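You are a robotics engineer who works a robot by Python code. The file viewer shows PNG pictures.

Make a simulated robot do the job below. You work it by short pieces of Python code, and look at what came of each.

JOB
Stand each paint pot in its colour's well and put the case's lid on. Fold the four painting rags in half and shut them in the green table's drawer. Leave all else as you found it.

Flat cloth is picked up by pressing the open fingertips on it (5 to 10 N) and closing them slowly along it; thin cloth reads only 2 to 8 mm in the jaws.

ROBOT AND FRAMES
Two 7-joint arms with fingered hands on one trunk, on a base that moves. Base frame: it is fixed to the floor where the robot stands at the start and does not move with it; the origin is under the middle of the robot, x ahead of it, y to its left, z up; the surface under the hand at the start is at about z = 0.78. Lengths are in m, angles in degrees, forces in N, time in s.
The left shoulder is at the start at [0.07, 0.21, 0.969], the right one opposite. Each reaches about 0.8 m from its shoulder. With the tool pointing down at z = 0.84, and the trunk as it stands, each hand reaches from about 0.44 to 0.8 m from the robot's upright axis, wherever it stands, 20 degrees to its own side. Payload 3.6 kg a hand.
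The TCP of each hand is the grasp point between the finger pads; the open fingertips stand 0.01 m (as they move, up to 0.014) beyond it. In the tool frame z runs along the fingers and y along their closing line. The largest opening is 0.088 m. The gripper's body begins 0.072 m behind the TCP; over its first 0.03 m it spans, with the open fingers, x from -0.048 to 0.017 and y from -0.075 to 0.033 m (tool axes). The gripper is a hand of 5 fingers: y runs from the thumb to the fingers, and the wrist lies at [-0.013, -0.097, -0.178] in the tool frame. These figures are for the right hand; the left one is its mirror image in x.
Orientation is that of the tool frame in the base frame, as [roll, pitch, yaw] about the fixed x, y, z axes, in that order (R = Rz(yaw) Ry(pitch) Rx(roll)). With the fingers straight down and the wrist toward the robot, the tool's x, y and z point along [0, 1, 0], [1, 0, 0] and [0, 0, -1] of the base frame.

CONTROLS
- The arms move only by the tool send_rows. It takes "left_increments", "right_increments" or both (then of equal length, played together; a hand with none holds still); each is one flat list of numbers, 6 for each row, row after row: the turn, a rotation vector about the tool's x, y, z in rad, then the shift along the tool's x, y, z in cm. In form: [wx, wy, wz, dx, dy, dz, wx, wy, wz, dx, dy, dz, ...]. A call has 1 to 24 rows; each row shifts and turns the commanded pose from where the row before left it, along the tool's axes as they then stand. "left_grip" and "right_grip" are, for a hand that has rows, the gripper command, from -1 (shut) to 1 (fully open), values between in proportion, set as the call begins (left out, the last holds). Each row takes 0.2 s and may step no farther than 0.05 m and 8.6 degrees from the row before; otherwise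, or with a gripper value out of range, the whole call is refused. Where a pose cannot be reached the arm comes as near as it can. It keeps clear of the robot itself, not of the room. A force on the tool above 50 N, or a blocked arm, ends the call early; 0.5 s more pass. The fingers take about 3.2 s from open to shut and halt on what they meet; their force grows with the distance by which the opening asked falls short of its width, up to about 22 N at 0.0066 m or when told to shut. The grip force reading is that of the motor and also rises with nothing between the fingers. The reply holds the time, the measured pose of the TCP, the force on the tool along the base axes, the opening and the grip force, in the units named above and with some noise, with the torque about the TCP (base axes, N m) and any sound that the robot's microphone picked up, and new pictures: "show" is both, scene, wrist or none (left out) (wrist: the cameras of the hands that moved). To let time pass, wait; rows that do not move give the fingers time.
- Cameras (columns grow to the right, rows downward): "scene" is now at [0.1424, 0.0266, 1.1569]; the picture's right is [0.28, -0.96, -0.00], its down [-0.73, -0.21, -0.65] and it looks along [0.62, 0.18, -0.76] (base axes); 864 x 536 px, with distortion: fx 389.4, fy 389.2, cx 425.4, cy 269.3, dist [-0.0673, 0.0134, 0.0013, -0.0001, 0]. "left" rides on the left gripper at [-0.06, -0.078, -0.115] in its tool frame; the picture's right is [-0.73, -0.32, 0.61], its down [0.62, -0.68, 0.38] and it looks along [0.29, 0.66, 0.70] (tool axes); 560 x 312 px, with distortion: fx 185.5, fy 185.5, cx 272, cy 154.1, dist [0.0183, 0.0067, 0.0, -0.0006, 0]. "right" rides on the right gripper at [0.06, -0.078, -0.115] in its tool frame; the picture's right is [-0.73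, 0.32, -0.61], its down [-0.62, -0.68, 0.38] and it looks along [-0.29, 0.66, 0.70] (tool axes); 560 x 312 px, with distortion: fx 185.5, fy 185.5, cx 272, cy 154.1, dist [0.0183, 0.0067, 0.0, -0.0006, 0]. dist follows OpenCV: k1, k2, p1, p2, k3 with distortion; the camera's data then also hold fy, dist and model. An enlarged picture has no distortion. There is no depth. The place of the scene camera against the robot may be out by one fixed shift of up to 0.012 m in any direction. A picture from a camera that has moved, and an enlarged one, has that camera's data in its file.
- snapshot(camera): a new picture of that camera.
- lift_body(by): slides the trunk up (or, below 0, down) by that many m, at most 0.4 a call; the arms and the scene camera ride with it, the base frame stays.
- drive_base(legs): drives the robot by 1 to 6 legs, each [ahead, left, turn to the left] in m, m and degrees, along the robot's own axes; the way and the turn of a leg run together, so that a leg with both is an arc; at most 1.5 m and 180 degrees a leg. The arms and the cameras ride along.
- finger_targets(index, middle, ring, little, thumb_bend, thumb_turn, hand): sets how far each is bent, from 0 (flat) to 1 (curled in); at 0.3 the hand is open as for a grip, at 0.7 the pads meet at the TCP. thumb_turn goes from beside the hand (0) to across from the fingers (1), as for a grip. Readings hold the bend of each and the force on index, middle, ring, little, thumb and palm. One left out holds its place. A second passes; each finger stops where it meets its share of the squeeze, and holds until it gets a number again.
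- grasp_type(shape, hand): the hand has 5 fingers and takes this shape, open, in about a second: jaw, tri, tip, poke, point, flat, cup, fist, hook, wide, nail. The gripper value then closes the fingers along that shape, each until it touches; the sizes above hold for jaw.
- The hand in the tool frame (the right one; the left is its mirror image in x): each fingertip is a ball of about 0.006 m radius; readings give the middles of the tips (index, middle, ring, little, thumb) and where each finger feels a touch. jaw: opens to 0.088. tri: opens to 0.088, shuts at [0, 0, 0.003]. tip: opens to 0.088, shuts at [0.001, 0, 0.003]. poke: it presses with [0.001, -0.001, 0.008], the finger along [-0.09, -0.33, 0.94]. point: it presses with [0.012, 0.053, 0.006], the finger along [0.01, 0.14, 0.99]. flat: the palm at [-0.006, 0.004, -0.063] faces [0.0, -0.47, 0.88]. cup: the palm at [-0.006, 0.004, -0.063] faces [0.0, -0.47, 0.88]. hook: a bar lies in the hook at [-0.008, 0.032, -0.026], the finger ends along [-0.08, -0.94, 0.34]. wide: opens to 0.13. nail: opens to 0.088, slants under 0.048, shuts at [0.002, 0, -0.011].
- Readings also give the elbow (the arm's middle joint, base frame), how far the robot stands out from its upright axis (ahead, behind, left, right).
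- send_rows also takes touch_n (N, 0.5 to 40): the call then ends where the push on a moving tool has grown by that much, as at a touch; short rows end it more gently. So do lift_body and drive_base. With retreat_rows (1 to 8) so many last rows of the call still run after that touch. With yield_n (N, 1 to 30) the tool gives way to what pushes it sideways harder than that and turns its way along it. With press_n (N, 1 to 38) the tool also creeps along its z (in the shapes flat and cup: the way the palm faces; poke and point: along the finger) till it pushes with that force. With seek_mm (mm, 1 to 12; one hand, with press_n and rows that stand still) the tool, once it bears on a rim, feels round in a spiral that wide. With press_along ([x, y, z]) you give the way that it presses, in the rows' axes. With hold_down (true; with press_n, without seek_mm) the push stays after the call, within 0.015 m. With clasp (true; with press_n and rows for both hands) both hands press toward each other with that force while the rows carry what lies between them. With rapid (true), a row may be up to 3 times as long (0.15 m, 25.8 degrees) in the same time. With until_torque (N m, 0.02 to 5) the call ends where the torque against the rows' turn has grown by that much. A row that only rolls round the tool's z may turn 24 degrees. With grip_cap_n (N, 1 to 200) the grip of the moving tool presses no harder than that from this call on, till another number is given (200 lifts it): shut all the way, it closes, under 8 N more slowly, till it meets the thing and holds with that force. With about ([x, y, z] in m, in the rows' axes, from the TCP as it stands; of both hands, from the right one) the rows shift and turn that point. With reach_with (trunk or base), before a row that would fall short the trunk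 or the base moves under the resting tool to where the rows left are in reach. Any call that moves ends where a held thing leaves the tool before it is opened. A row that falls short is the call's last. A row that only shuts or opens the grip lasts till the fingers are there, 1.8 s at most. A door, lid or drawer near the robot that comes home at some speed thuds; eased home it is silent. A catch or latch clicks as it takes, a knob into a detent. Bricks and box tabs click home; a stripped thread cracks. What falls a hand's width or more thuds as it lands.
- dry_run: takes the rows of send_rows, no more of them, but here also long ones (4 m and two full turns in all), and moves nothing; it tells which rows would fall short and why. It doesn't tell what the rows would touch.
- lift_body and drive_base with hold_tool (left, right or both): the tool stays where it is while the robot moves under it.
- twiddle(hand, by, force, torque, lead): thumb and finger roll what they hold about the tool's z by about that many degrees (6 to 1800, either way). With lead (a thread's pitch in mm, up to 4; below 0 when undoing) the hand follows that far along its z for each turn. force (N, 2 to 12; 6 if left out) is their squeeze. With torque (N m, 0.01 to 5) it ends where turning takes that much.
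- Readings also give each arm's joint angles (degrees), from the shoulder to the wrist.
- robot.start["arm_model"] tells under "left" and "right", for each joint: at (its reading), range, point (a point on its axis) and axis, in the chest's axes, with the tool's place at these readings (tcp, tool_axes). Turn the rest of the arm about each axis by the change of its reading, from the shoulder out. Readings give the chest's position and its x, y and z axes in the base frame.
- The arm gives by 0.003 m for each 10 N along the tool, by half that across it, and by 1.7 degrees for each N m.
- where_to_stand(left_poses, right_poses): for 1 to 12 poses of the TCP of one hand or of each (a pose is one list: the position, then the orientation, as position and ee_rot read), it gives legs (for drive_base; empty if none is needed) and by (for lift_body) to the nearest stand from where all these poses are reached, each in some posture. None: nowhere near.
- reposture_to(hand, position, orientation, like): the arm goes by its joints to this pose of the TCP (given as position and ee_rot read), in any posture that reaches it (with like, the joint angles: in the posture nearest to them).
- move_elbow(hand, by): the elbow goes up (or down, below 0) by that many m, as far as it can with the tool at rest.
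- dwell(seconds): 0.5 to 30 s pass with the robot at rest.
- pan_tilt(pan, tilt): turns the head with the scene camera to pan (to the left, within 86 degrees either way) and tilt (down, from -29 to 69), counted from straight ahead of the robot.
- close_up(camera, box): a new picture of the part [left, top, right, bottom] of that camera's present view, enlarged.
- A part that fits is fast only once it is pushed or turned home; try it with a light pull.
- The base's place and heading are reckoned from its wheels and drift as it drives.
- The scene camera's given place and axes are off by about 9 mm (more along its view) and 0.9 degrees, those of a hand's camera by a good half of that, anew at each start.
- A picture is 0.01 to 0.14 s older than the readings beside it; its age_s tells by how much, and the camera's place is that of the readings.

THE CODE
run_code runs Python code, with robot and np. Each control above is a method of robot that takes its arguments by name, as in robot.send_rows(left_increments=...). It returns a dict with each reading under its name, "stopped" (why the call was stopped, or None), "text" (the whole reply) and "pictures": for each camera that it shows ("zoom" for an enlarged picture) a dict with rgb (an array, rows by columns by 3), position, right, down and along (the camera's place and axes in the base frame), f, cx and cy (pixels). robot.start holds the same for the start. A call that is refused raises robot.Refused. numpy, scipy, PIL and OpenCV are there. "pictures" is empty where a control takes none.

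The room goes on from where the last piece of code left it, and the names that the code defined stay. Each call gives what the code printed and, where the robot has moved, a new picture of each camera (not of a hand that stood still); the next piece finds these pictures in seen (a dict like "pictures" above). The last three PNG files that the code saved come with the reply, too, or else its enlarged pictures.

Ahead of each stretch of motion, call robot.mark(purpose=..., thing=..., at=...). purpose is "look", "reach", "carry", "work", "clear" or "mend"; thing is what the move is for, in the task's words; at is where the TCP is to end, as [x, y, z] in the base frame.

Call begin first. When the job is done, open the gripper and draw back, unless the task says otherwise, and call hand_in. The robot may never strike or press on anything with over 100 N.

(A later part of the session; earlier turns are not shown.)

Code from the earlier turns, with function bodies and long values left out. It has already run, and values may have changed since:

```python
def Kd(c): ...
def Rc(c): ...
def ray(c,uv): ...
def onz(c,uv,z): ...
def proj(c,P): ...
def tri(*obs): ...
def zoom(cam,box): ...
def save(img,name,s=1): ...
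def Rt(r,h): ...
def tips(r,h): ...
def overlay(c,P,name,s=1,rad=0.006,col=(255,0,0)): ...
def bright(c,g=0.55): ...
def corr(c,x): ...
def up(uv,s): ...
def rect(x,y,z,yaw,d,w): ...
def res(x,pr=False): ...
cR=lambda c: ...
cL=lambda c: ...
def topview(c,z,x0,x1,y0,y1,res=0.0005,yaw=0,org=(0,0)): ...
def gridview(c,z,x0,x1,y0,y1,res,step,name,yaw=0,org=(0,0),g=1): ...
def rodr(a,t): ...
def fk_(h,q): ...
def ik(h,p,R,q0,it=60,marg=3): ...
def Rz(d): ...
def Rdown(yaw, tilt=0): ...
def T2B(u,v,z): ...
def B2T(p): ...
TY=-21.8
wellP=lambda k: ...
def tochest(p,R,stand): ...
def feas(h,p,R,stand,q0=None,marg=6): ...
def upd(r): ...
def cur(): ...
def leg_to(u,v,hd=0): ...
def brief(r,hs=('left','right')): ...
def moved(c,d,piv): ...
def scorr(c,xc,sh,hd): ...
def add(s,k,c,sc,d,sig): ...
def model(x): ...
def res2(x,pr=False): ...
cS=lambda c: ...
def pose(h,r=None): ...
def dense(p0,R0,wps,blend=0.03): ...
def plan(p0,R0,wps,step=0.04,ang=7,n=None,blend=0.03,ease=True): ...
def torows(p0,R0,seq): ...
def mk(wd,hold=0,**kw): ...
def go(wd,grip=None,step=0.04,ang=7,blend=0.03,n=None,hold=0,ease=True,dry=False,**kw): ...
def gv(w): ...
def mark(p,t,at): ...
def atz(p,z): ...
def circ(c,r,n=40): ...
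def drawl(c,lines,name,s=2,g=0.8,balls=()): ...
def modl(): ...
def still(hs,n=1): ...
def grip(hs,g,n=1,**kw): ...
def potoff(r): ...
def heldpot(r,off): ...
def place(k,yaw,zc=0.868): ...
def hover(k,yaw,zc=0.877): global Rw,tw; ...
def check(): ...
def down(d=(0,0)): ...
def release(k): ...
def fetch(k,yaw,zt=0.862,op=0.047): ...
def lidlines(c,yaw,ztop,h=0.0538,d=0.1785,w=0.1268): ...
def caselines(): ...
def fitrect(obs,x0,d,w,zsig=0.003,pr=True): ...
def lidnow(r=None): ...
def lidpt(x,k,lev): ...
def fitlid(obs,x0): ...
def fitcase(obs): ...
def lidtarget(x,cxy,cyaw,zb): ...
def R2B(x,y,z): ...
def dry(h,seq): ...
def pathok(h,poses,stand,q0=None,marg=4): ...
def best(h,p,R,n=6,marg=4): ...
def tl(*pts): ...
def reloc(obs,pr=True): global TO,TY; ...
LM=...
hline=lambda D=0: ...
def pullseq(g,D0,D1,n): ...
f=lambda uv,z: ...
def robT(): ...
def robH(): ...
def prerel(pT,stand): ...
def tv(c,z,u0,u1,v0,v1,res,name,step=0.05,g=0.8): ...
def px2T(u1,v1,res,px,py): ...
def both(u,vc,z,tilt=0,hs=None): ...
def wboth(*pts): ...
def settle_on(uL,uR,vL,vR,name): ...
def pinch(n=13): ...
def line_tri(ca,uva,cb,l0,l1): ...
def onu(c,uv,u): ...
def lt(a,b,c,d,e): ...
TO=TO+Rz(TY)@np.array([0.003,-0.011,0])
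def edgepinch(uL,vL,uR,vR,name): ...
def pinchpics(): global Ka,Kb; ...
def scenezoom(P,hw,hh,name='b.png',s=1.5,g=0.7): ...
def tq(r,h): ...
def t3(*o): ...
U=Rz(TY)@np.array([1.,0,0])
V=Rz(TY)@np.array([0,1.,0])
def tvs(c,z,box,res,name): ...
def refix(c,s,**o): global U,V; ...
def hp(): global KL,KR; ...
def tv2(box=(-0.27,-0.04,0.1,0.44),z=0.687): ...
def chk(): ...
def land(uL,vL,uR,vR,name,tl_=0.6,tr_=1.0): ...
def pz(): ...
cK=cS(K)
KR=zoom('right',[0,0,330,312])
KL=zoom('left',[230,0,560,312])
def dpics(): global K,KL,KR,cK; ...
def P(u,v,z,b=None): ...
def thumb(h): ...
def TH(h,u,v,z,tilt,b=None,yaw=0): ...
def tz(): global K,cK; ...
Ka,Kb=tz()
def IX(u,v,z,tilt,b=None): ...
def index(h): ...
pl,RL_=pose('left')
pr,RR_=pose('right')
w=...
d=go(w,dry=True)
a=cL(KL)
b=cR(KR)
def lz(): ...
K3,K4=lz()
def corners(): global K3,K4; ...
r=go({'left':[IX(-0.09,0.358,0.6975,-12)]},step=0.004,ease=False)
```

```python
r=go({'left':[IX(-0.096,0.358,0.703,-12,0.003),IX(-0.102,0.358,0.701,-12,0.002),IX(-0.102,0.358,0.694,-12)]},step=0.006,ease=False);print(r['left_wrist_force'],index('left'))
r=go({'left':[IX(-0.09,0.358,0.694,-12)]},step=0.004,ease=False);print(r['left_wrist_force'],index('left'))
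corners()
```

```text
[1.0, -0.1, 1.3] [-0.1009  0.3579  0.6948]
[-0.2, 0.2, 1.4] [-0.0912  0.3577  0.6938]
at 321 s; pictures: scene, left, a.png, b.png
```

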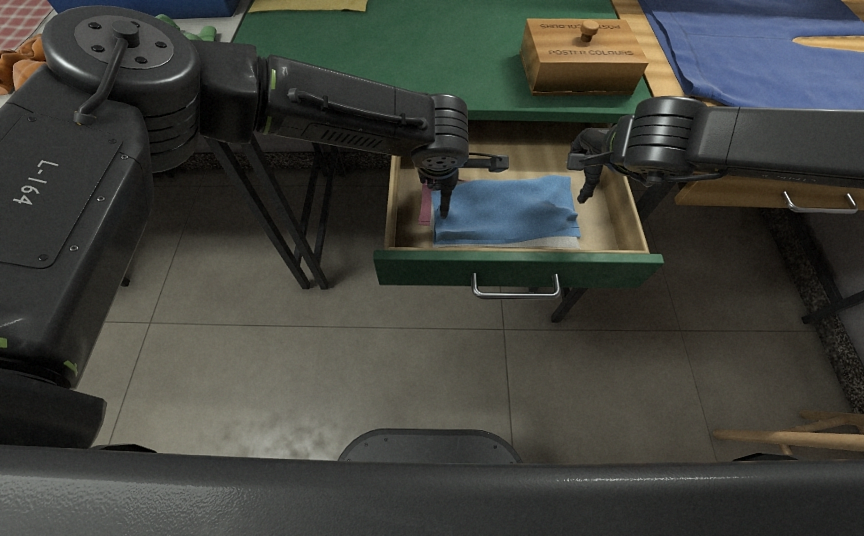

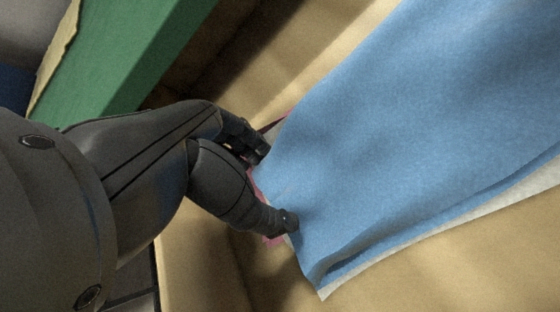

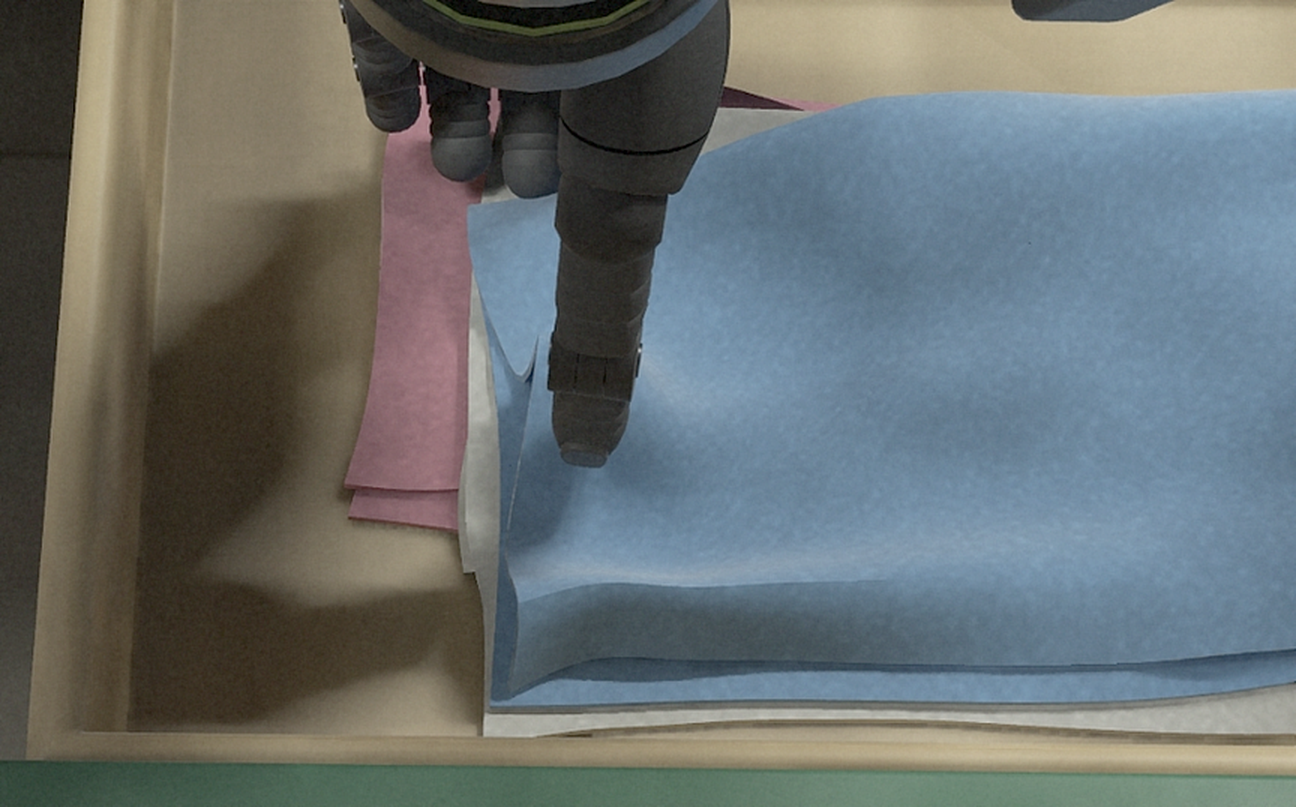

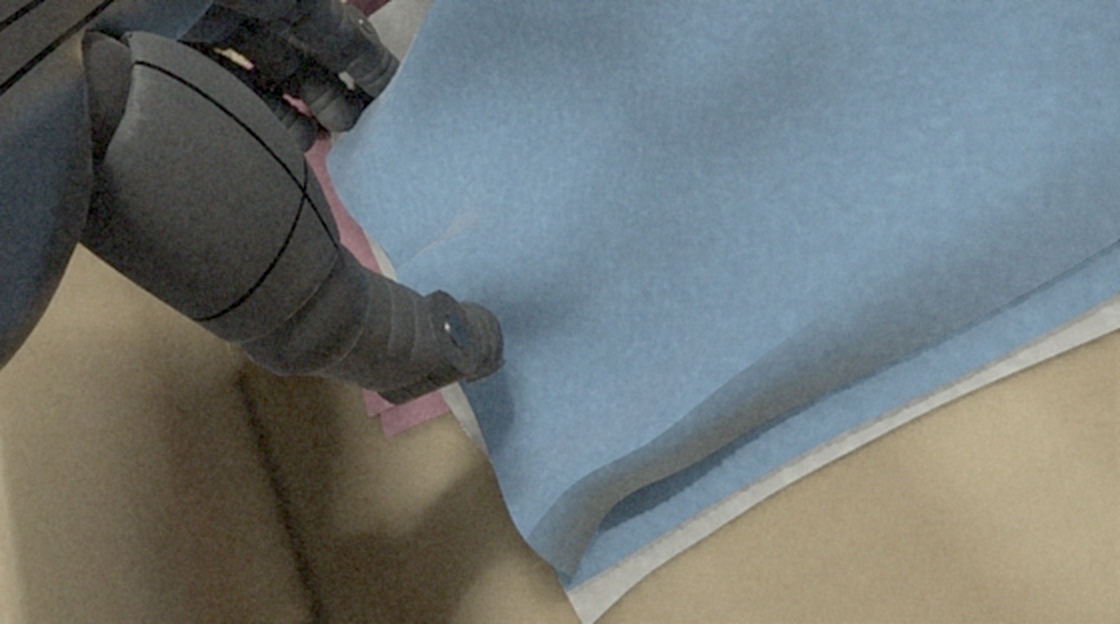

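```python
c3=cS(K3);c4=cL(K4)
for n,uv,z in [('white bottom',(465,573),0.682),('white top',(484,737),0.682),('white top2',(600,728),0.683),('blue',(491,708),0.686),('pink',(349,519),0.682)]: print(n,B2T(onz(c3,up(uv,1.5),z)))
print(B2T(onz(c4,up((588,626),2),0.682)),B2T(onz(c4,up((385,436),2),0.682)))
for uv in [(60,757),(1200,770)]: print('wall',B2T(onz(c3,up((uv[0],uv[1]-22),1.5),0.745)))
```

```text
white bottom [-0.1737  0.3838  0.682 ]
white top [-0.2073  0.3802  0.682 ]
white top2 [-0.2058  0.3603  0.683 ]
blue [-0.2039  0.3791  0.686 ]
pink [-0.1626  0.4046  0.682 ]
[-0.2074  0.3804  0.682 ] [-0.1603  0.4053  0.682 ]
wall [-0.246   0.4449  0.745 ]
wall [-0.2457  0.2725  0.745 ]
at 321 s; pictures: none, as the robot has not moved
```

```python
def IX(u,v,z,tilt,b=None,y=0.0135):
    R=Rdown(TY,tilt);t=np.array([-0.005,y,0.004]);return (T2B(u,v,z)-R@t,R)+((b,) if b is not None else ())
pl,RL_=pose('left')
w={'left':[(pl+[0,0,0.035],RL_,0.02),IX(-0.2,0.359,0.745,-17,0.02),IX(-0.2015,0.359,0.715,-17)]}
d=go(w,dry=True);print(d[:100]);assert d.startswith('every')
mark('mend','white painting rag',IX(-0.18,0.359,0.692,-17)[0])
r=go(w,grip=gv(0.015),step=0.014,ang=4);brief(r,['left']);print(index('left'),thumb('left'),r['left_fingertips'])
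corners()
```

```text
every row is in reach
left fingertips at the last pose, as now bent (base frame): [[0.438, 0.277, 0.
t 323.4 stopped None base [0.0049, 0.4746, -22.1] chest [0.0047, 0.4743, 1.0545]
  left T [-0.2123  0.3642  0.7226] rot [-163.3, 0.1, 67.9] F [0.5, 0.3, -0.3] w 0.0162 g 0.1 ff [0.0, 0.1, 0.1, 0.1, 0.1, 0.0] q [92.3, 13.9, -117.1, 103.4, 63.1, -65.3, 99.9]
[-0.2008  0.3597  0.7158] [-0.2266  0.3641  0.7248] [[-0.0046, 0.0129, 0.0032], [0.0085, 0.014, 0.0031], [0.023, 0.0142, -0.0001], [0.0365, 0.0149, -0.01], [-0.0001, -0.0144, 0.002]]
at 323 s; pictures: scene, left, a.png, b.png
```

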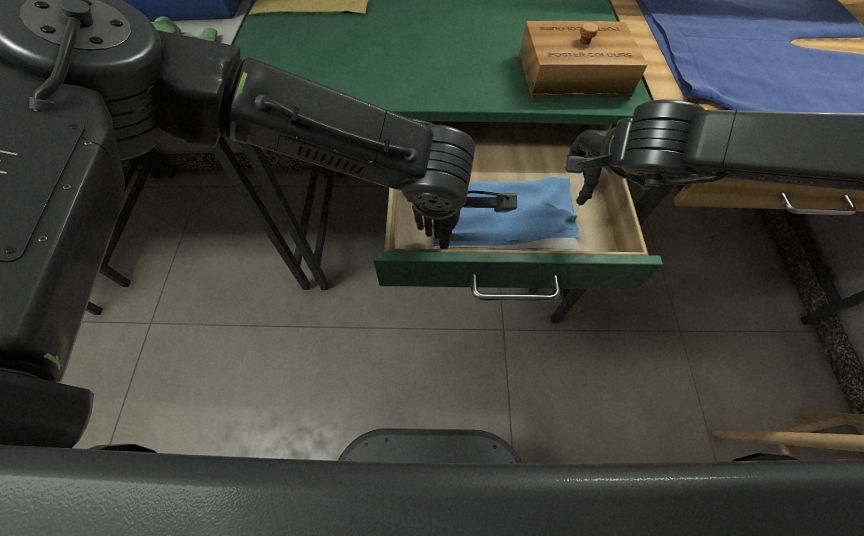

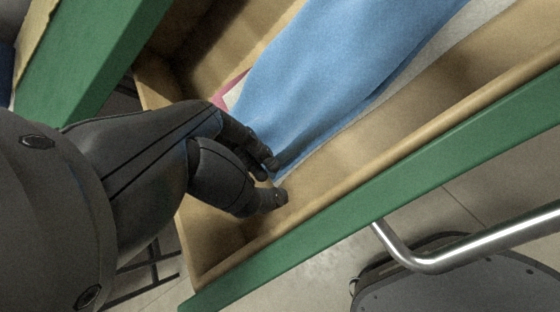

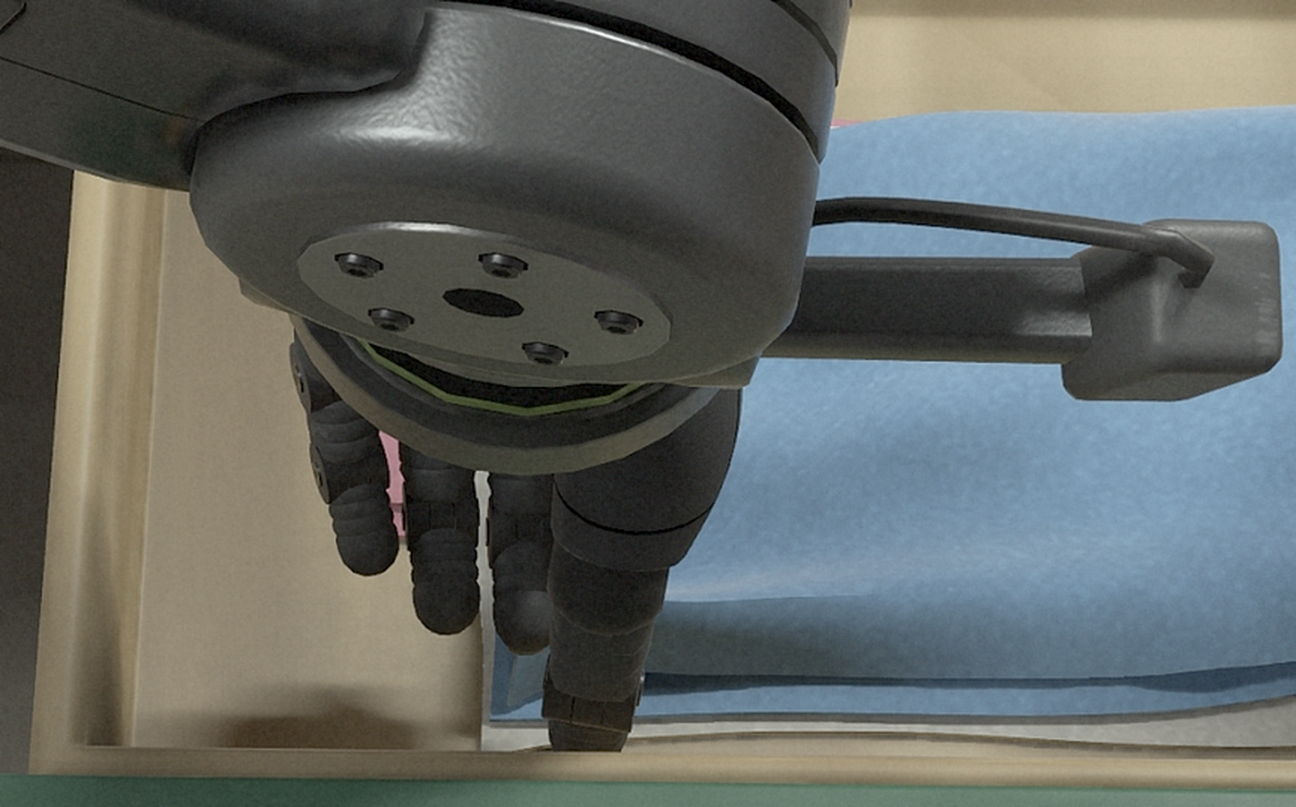

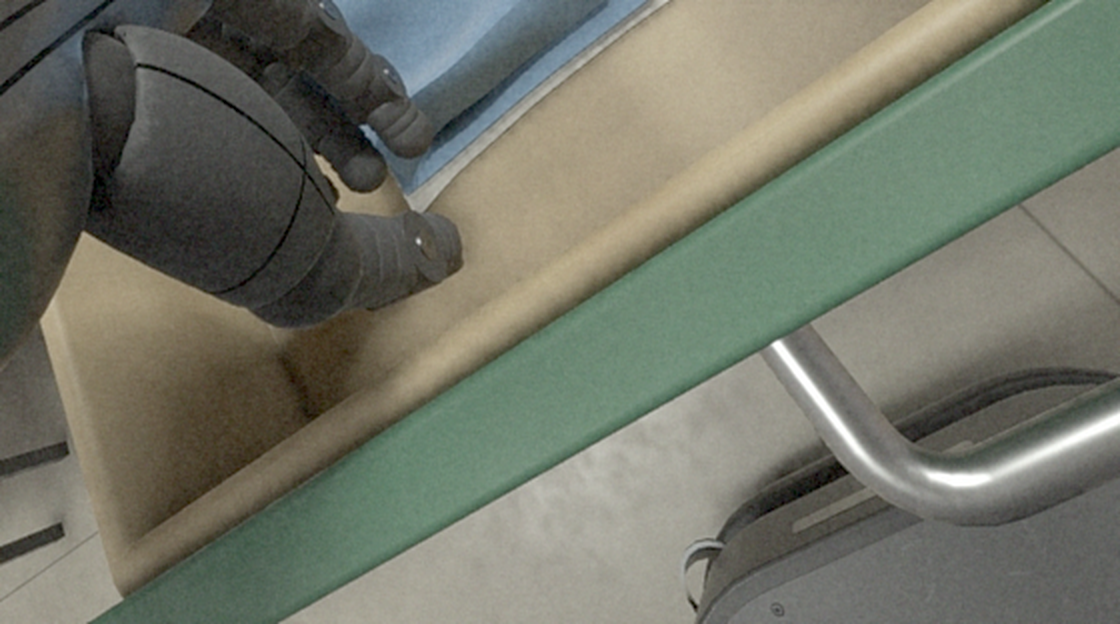

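```python
r=go({'left':[IX(-0.2015,0.359,0.705,-22,0.004),IX(-0.2015,0.359,0.6905,-22)]},step=0.008,ang=3,touch_n=3);brief(r,['left']);print(index('left'))
if index('left')[2]<0.695:
    z=index('left')[2]-0.0005
    r=go({'left':[IX(-0.18,0.359,z,-22)]},step=0.005,ease=False);brief(r,['left']);print(index('left'))
corners()
```

```text
t 324.9 stopped None base [0.0049, 0.4746, -22.1] chest [0.0046, 0.4743, 1.0546]
  left T [-0.2125  0.3637  0.7001] rot [-158.0, -0.2, 67.6] F [1.3, 0.5, 1.6] w 0.0162 g 0.0 ff [0.0, 0.0, 0.1, 0.0, 0.0, 0.1] q [88.9, 13.0, -116.8, 97.4, 68.1, -63.3, 93.3]
[-0.2017  0.3591  0.6923]
t 326.5 stopped None base [0.0048, 0.4746, -22.1] chest [0.0043, 0.4745, 1.0546]
  left T [-0.1916  0.3647  0.6998] rot [-158.0, -0.1, 67.7] F [-0.2, 0.9, 2.6] w 0.0166 g 0.0 ff [0.0, 0.1, 0.0, 0.0, 0.0, 0.1] q [88.2, 12.6, -116.0, 92.6, 69.9, -62.4, 88.7]
[-0.1809  0.3601  0.692 ]
at 327 s; pictures: scene, left, a.png, b.png
```

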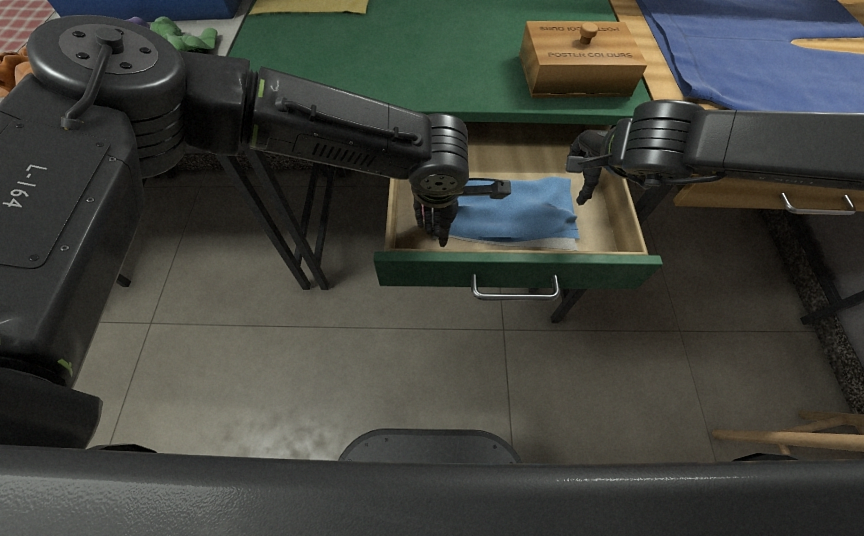

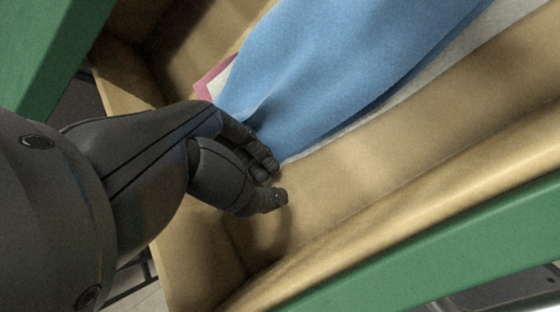

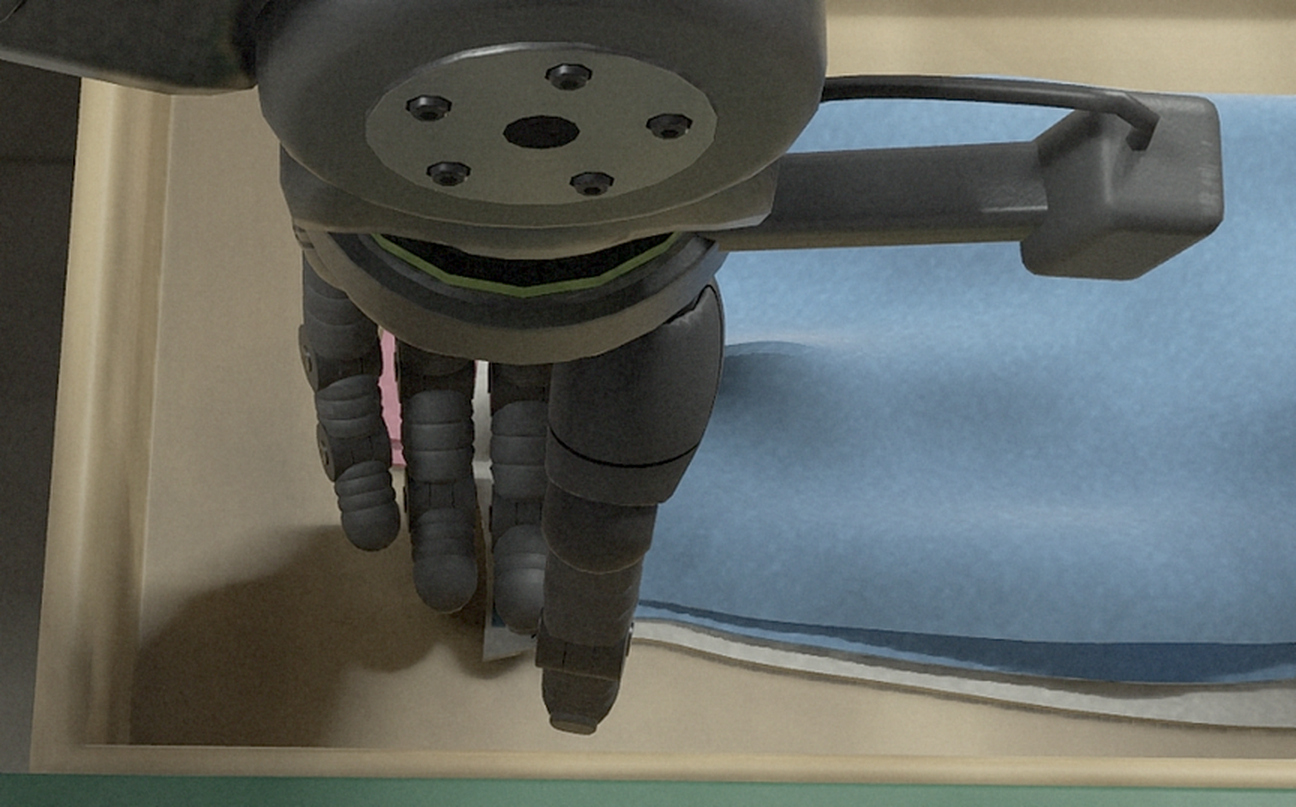

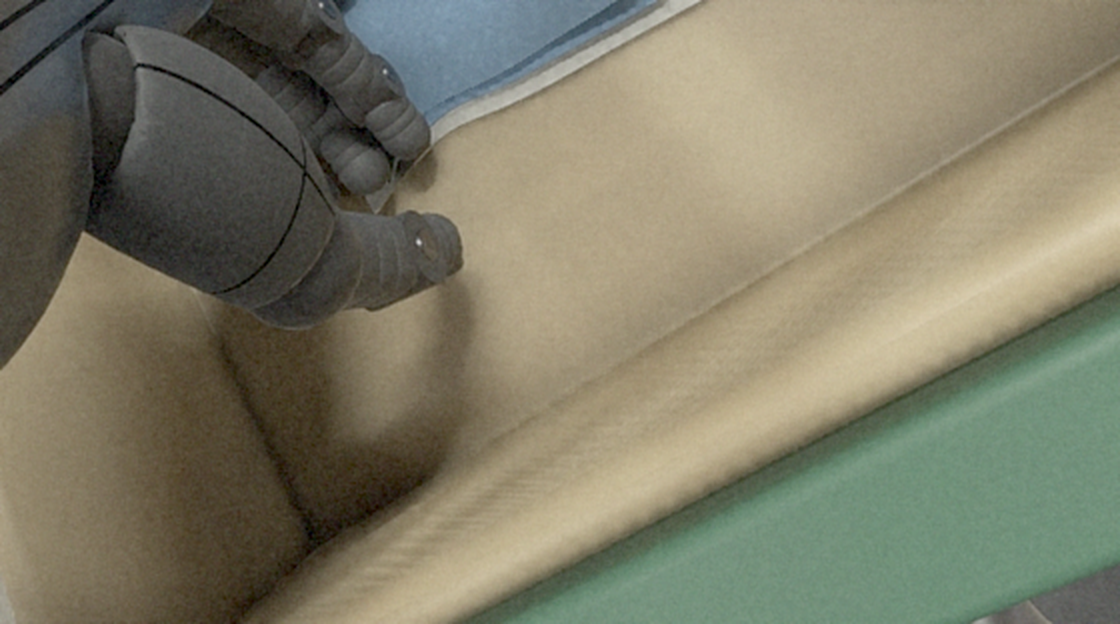

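```python
pl,RL_=pose('left')
r=go({'left':[(pl+[0,0,0.02],RL_,0.01),(T2B(-0.155,0.368,0.745),Rdown(TY,-12))]},grip=gv(0.04),step=0.014,ang=4);brief(r,['left'])
corners();K=zoom('scene',[405,160,605,270]);cK=cS(K);save(bright(K,0.7)['rgb'],'c.png',1.8)
```

```text
t 328.3 stopped None base [0.0049, 0.4746, -22.1] chest [0.0047, 0.4743, 1.0503]
  left T [-0.155   0.3681  0.7445] rot [-167.7, 0.0, 67.6] F [0.3, 0.0, -0.6] w 0.0407 g 0.0 ff [0.0, 0.0, 0.0, 0.1, 0.0, 0.0] q [94.9, 13.8, -116.1, 96.1, 64.8, -63.2, 92.7]
at 328 s; pictures: scene, left, a.png, b.png, c.png
```

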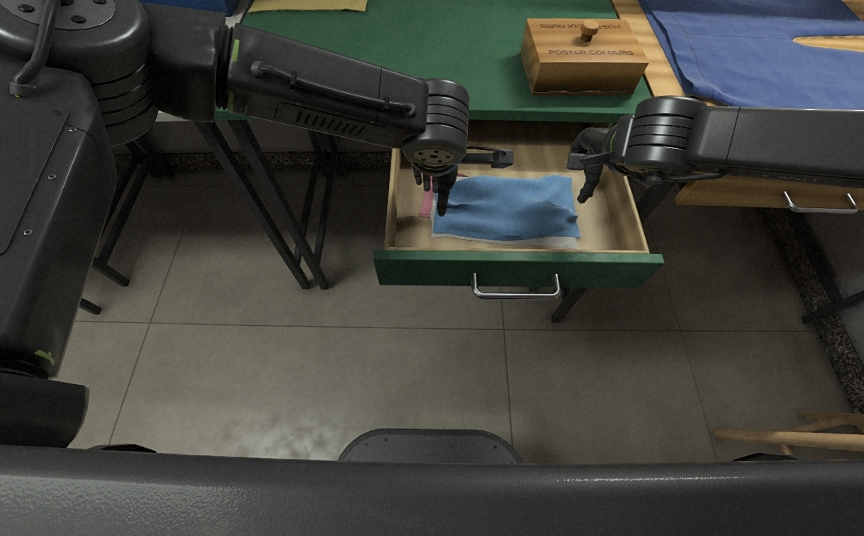

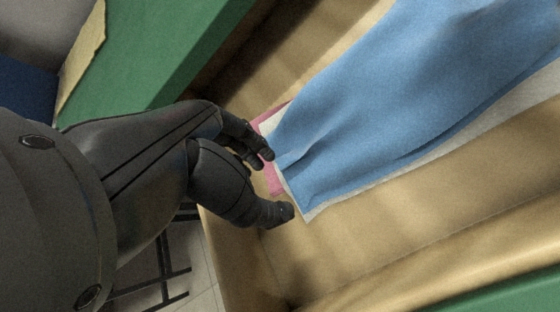

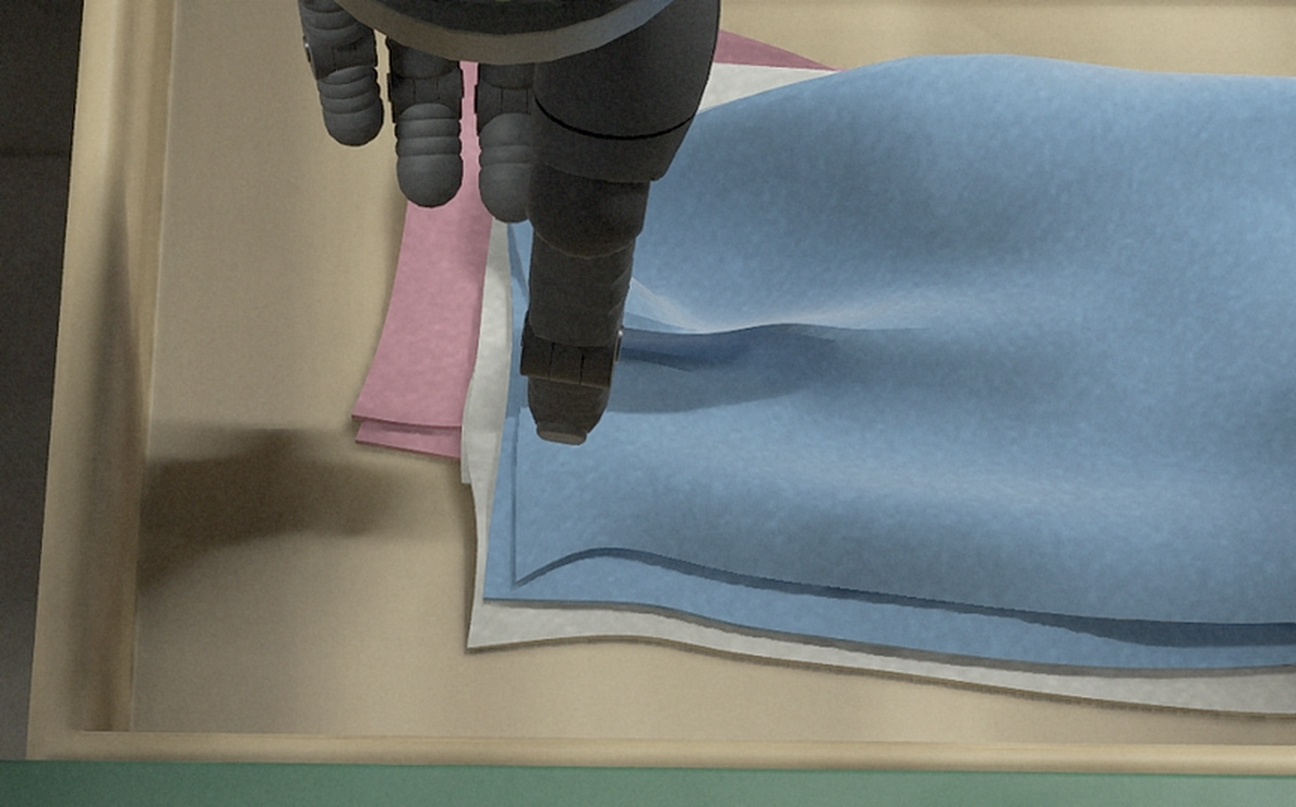

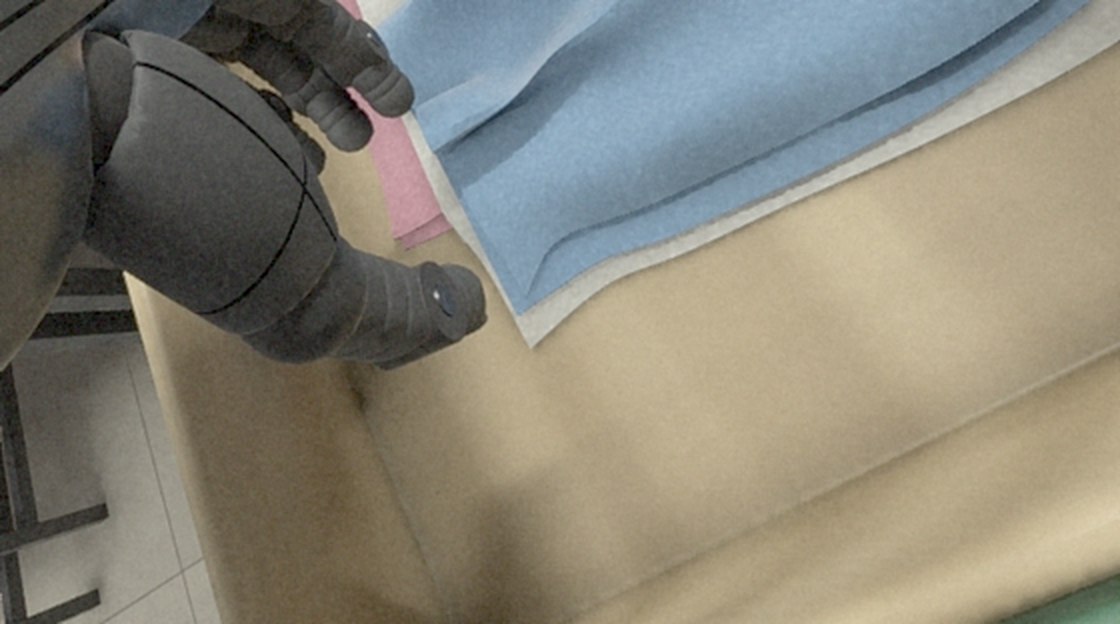

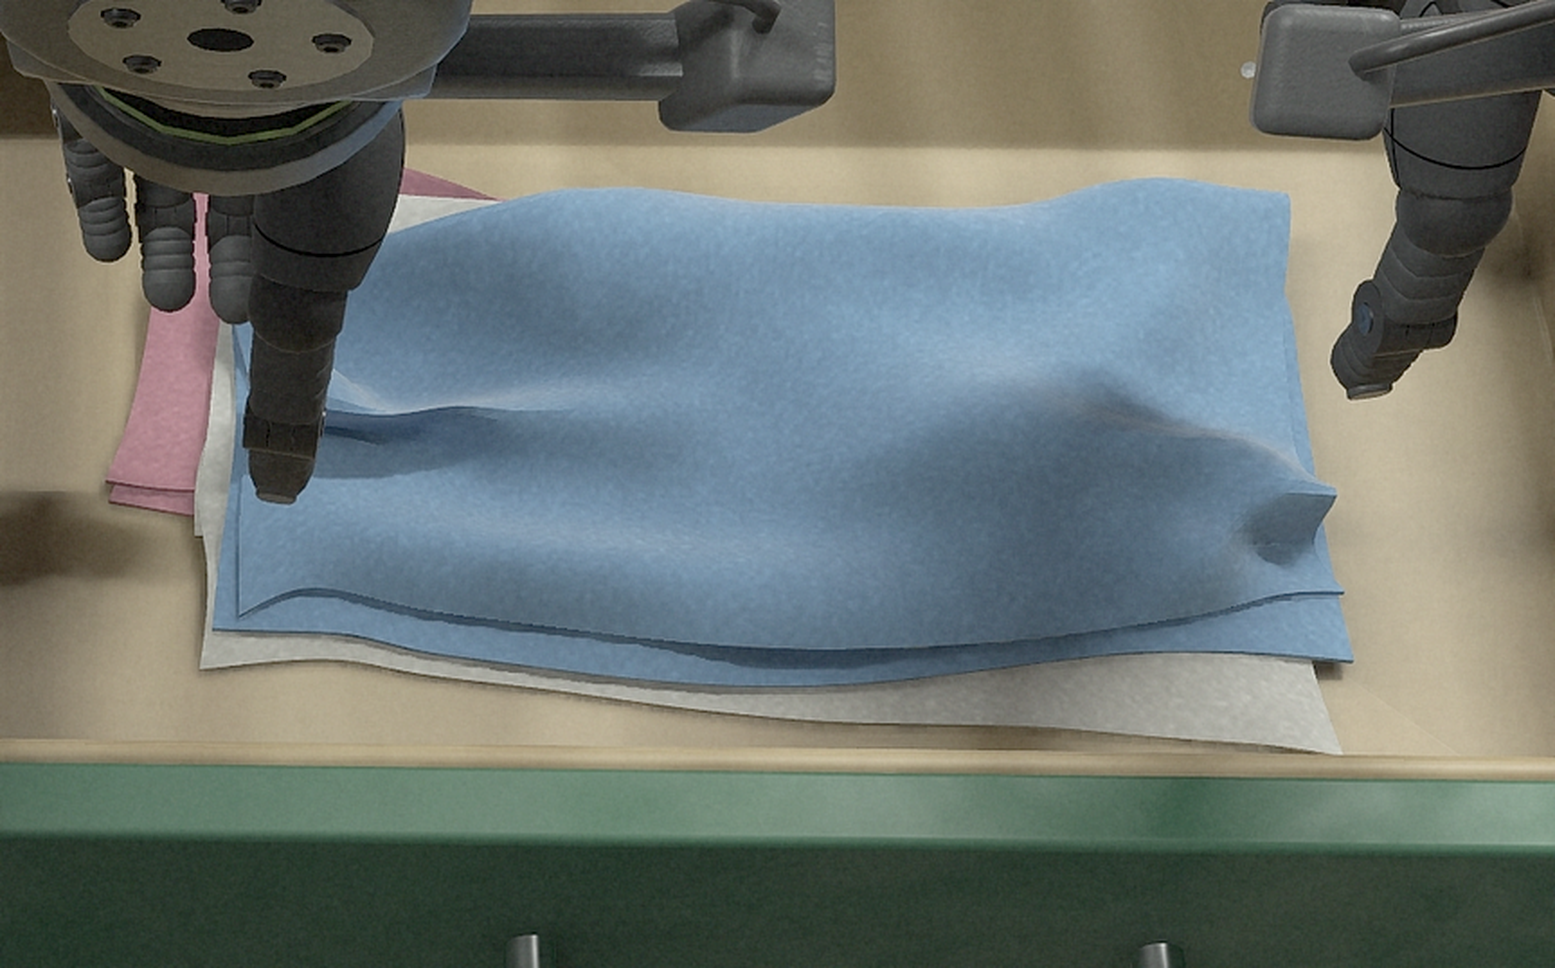

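```python
rt=robT();R0=Rdown(TY)
mark('clear','blue painting rag',T2B(rt[0]+0.62,rt[1]+0.098,0.88))
w={'left':[P(-0.13,0.39,0.85,0.05),P(rt[0]+0.62,rt[1]+0.098,0.88)],'right':[P(-0.12,0.19,0.86,0.05),P(rt[0]+0.62,rt[1]-0.098,0.88)]}
d=go(w,dry=True);print(d[:100]);assert d.startswith('every')
r=go(w,grip=gv(0.056),step=0.035);brief(r)
K=zoom('scene',[405,160,605,270]);cK=cS(K);tv(cK,0.693,-0.24,-0.02,0.1,0.44,0.0003,'d.png')
mark('reach','yellow painting rag',T2B(0.32,0.742,0.7915))
r=upd(robot.drive_base(legs=[leg_to(-0.385,0.635)]));brief(r);print(robT(),robH())
S=robot.snapshot(camera='scene')['pictures']['scene'];save(bright(S,0.8)['rgb'],'a.png',1.5)
c=cS(S)
for k in ['cFR','cFL','pL']: print(k,proj(c,T2B(*LM[k]))[0]*1.5)
```

```text
every row is in reach
left fingertips at the last pose, as now bent (base frame): [[0.638, 0.317, 0.
t 331.4 stopped None base [0.0049, 0.4746, -22.1] chest [0.0056, 0.475, 1.0509]
  left T [-0.0379  0.4758  0.8802] rot [179.8, 0.3, 67.8] F [0.2, 0.1, -0.4] w 0.0544 g 0.2 ff [0.1, 0.0, 0.1, 0.1, 0.0, 0.0] q [107.3, 28.4, -113.2, 90.4, 69.2, -58.6, 71.8]
  right T [-0.0367  0.2794  0.8791] rot [-179.7, -0.1, 67.8] F [-0.4, -0.8, 0.0] w 0.0563 g 0.1 ff [0.1, 0.1, 0.0, 0.1, 0.0, 0.1] q [105.4, 29.3, -110.5, 90.0, -111.5, 60.3, -109.9]
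t 334.1 stopped None base [0.336, 0.6043, -22.4] chest [0.3407, 0.6057, 1.0508]
  left T [0.2234 0.7199 0.8798] rot [179.9, 0.3, 67.5] F [-0.3, -0.4, 0.4] w 0.0544 g 0.0 ff [0.0, 0.1, 0.0, 0.0, 0.1, 0.1] q [107.3, 28.3, -113.2, 90.4, 69.2, -58.6, 71.7]
  right T [0.2233 0.5237 0.8787] rot [-179.6, -0.1, 67.5] F [0.1, -0.2, 0.0] w 0.0563 g 0.0 ff [0.1, 0.0, 0.1, 0.0, 0.0, 0.0] q [105.4, 29.3, -110.5, 90.0, -111.5, 60.3, -110.0]
[-0.3998  0.623   0.    ] -0.11554686820520743
cFR [1308.4493  371.3048]
cFL [484.0296 365.9212]
pL [870.3447 704.1255]
at 334 s; pictures: scene, right, left, d.png, a.png
```

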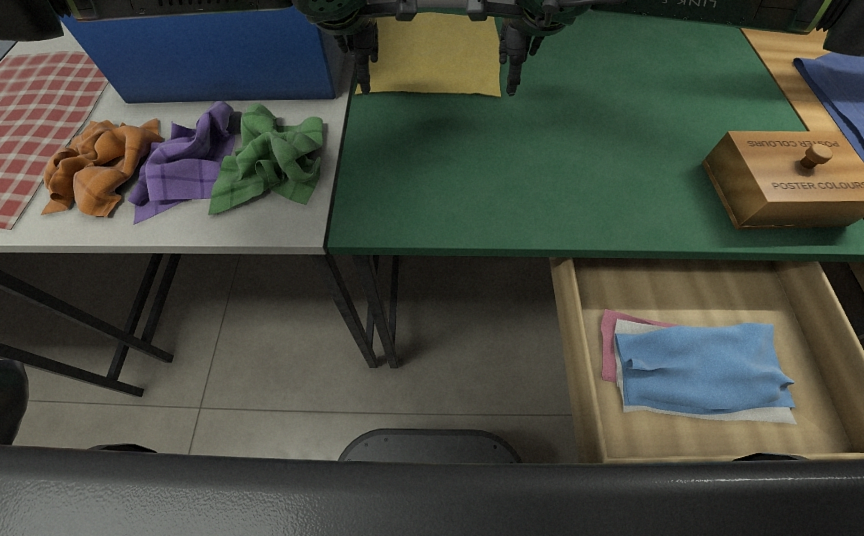

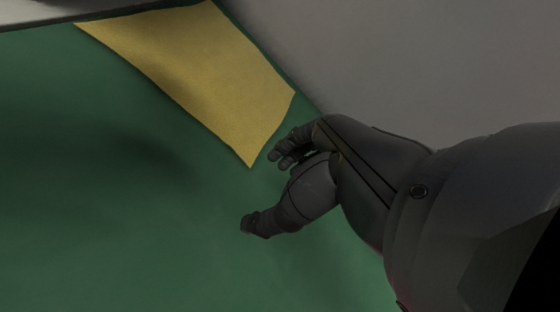

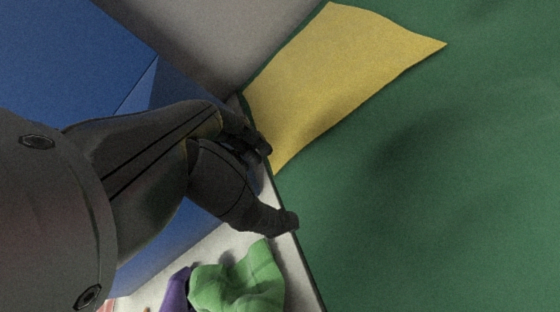

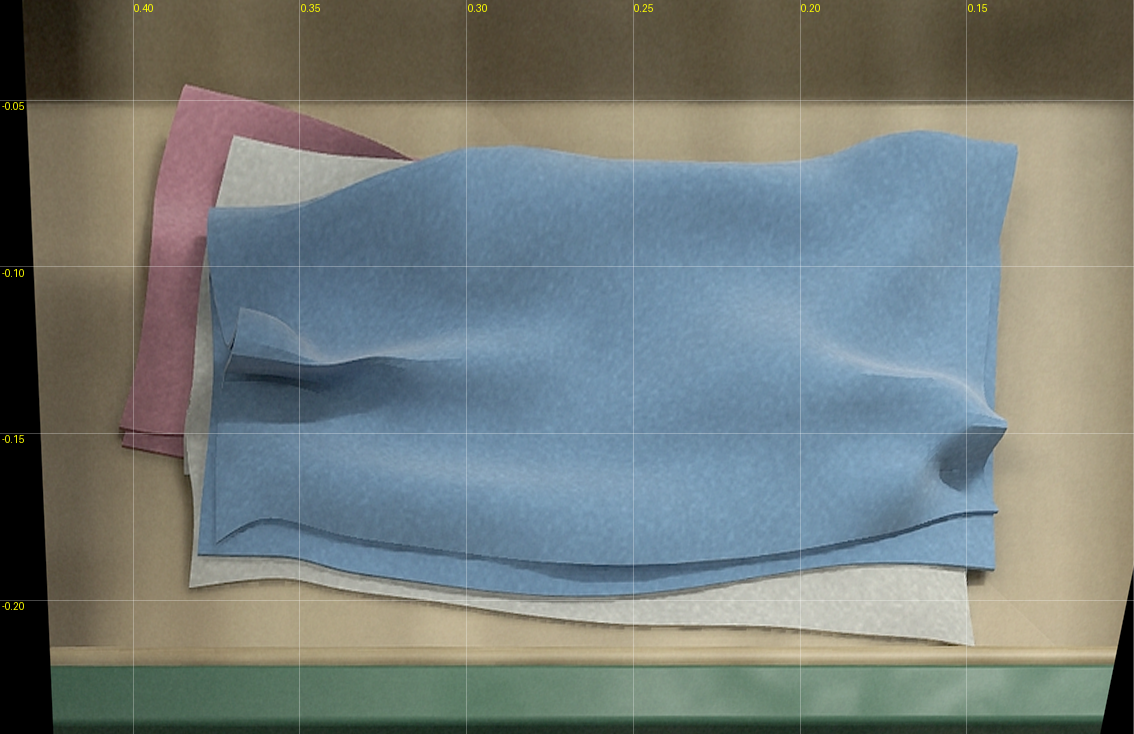

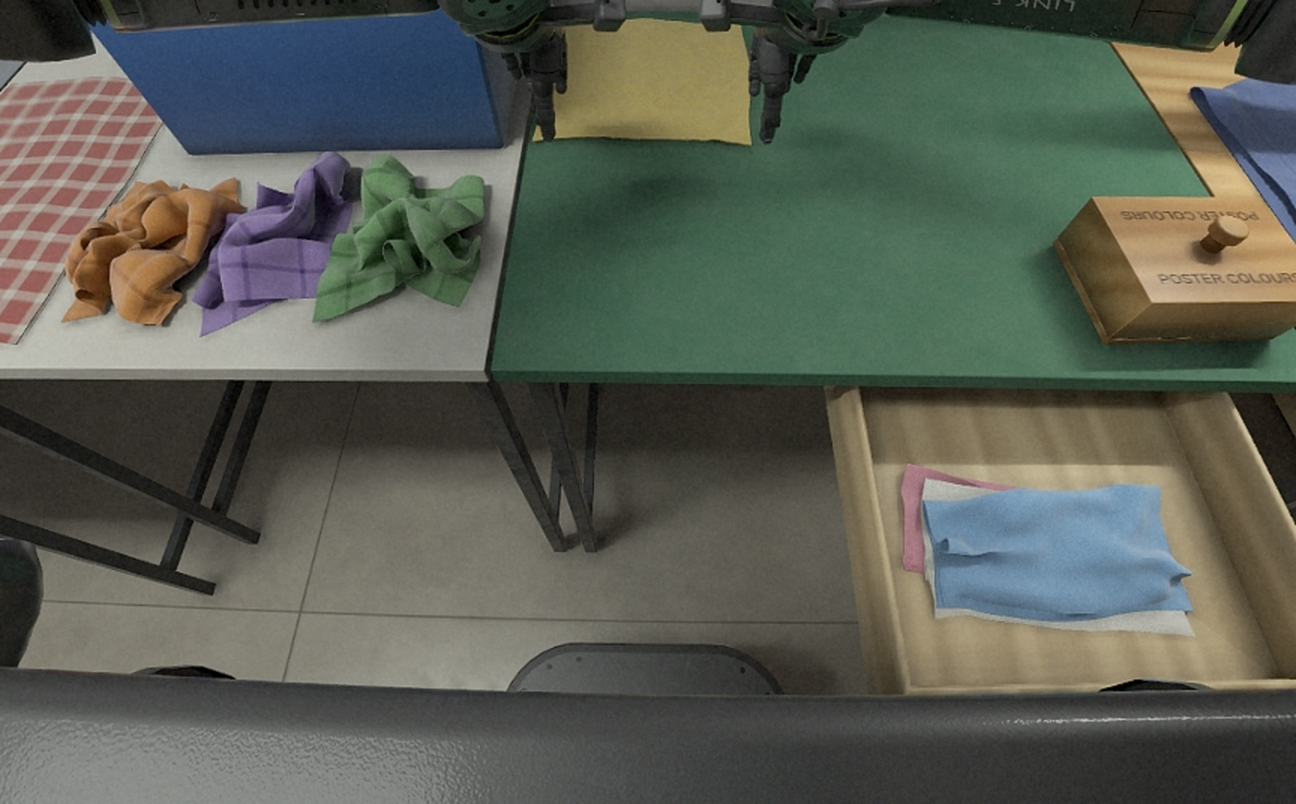

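```python
e=B2T(onz(c,up((491,372),1.5),0.778));e2=B2T(onz(c,up((1290,381),1.5),0.778));print(e,e2)
TO=TO+(e[0]-LM['cFL'][0])*U+(e[1]-LM['cFL'][1])*V;print(robT())
Rr=robot.snapshot(camera='right')['pictures']['right'];Ll=robot.snapshot(camera='left')['pictures']['left']
tvs(cR(Rr),0.781,(0.26,0.4,0.49,0.84),0.0003,'b.png');tvs(cL(Ll),0.781,(0.26,0.4,0.49,0.84),0.0003,'c.png')
print('box foot',B2T(onz(c,up((503,148),1.5),0.778)),B2T(onz(c,up((189,154),1.5),0.778)))
f=B2T(onz(c,up((503,148),1.5),0.778));print('box edge',onu(c,up((478,40),1.5),f[0]))
print(tri((c,up((503,148),1.5)),(cL(Ll),(257,199))))
save(bright(Ll,0.6)['rgb'],'a.png',2.4)
```

```text
[-0.006   0.7677  0.778 ] [-0.0053  0.0252  0.778 ]
[-0.3938  0.6298  0.    ]
box foot [0.299 0.802 0.778] [0.3009 1.1812 0.778 ]
box edge [0.299  0.8015 0.9032]
(array([1.0229, 0.5043, 0.7954]), [0.0024, 0.0024])
at 334 s; pictures: b.png, c.png, a.png
```

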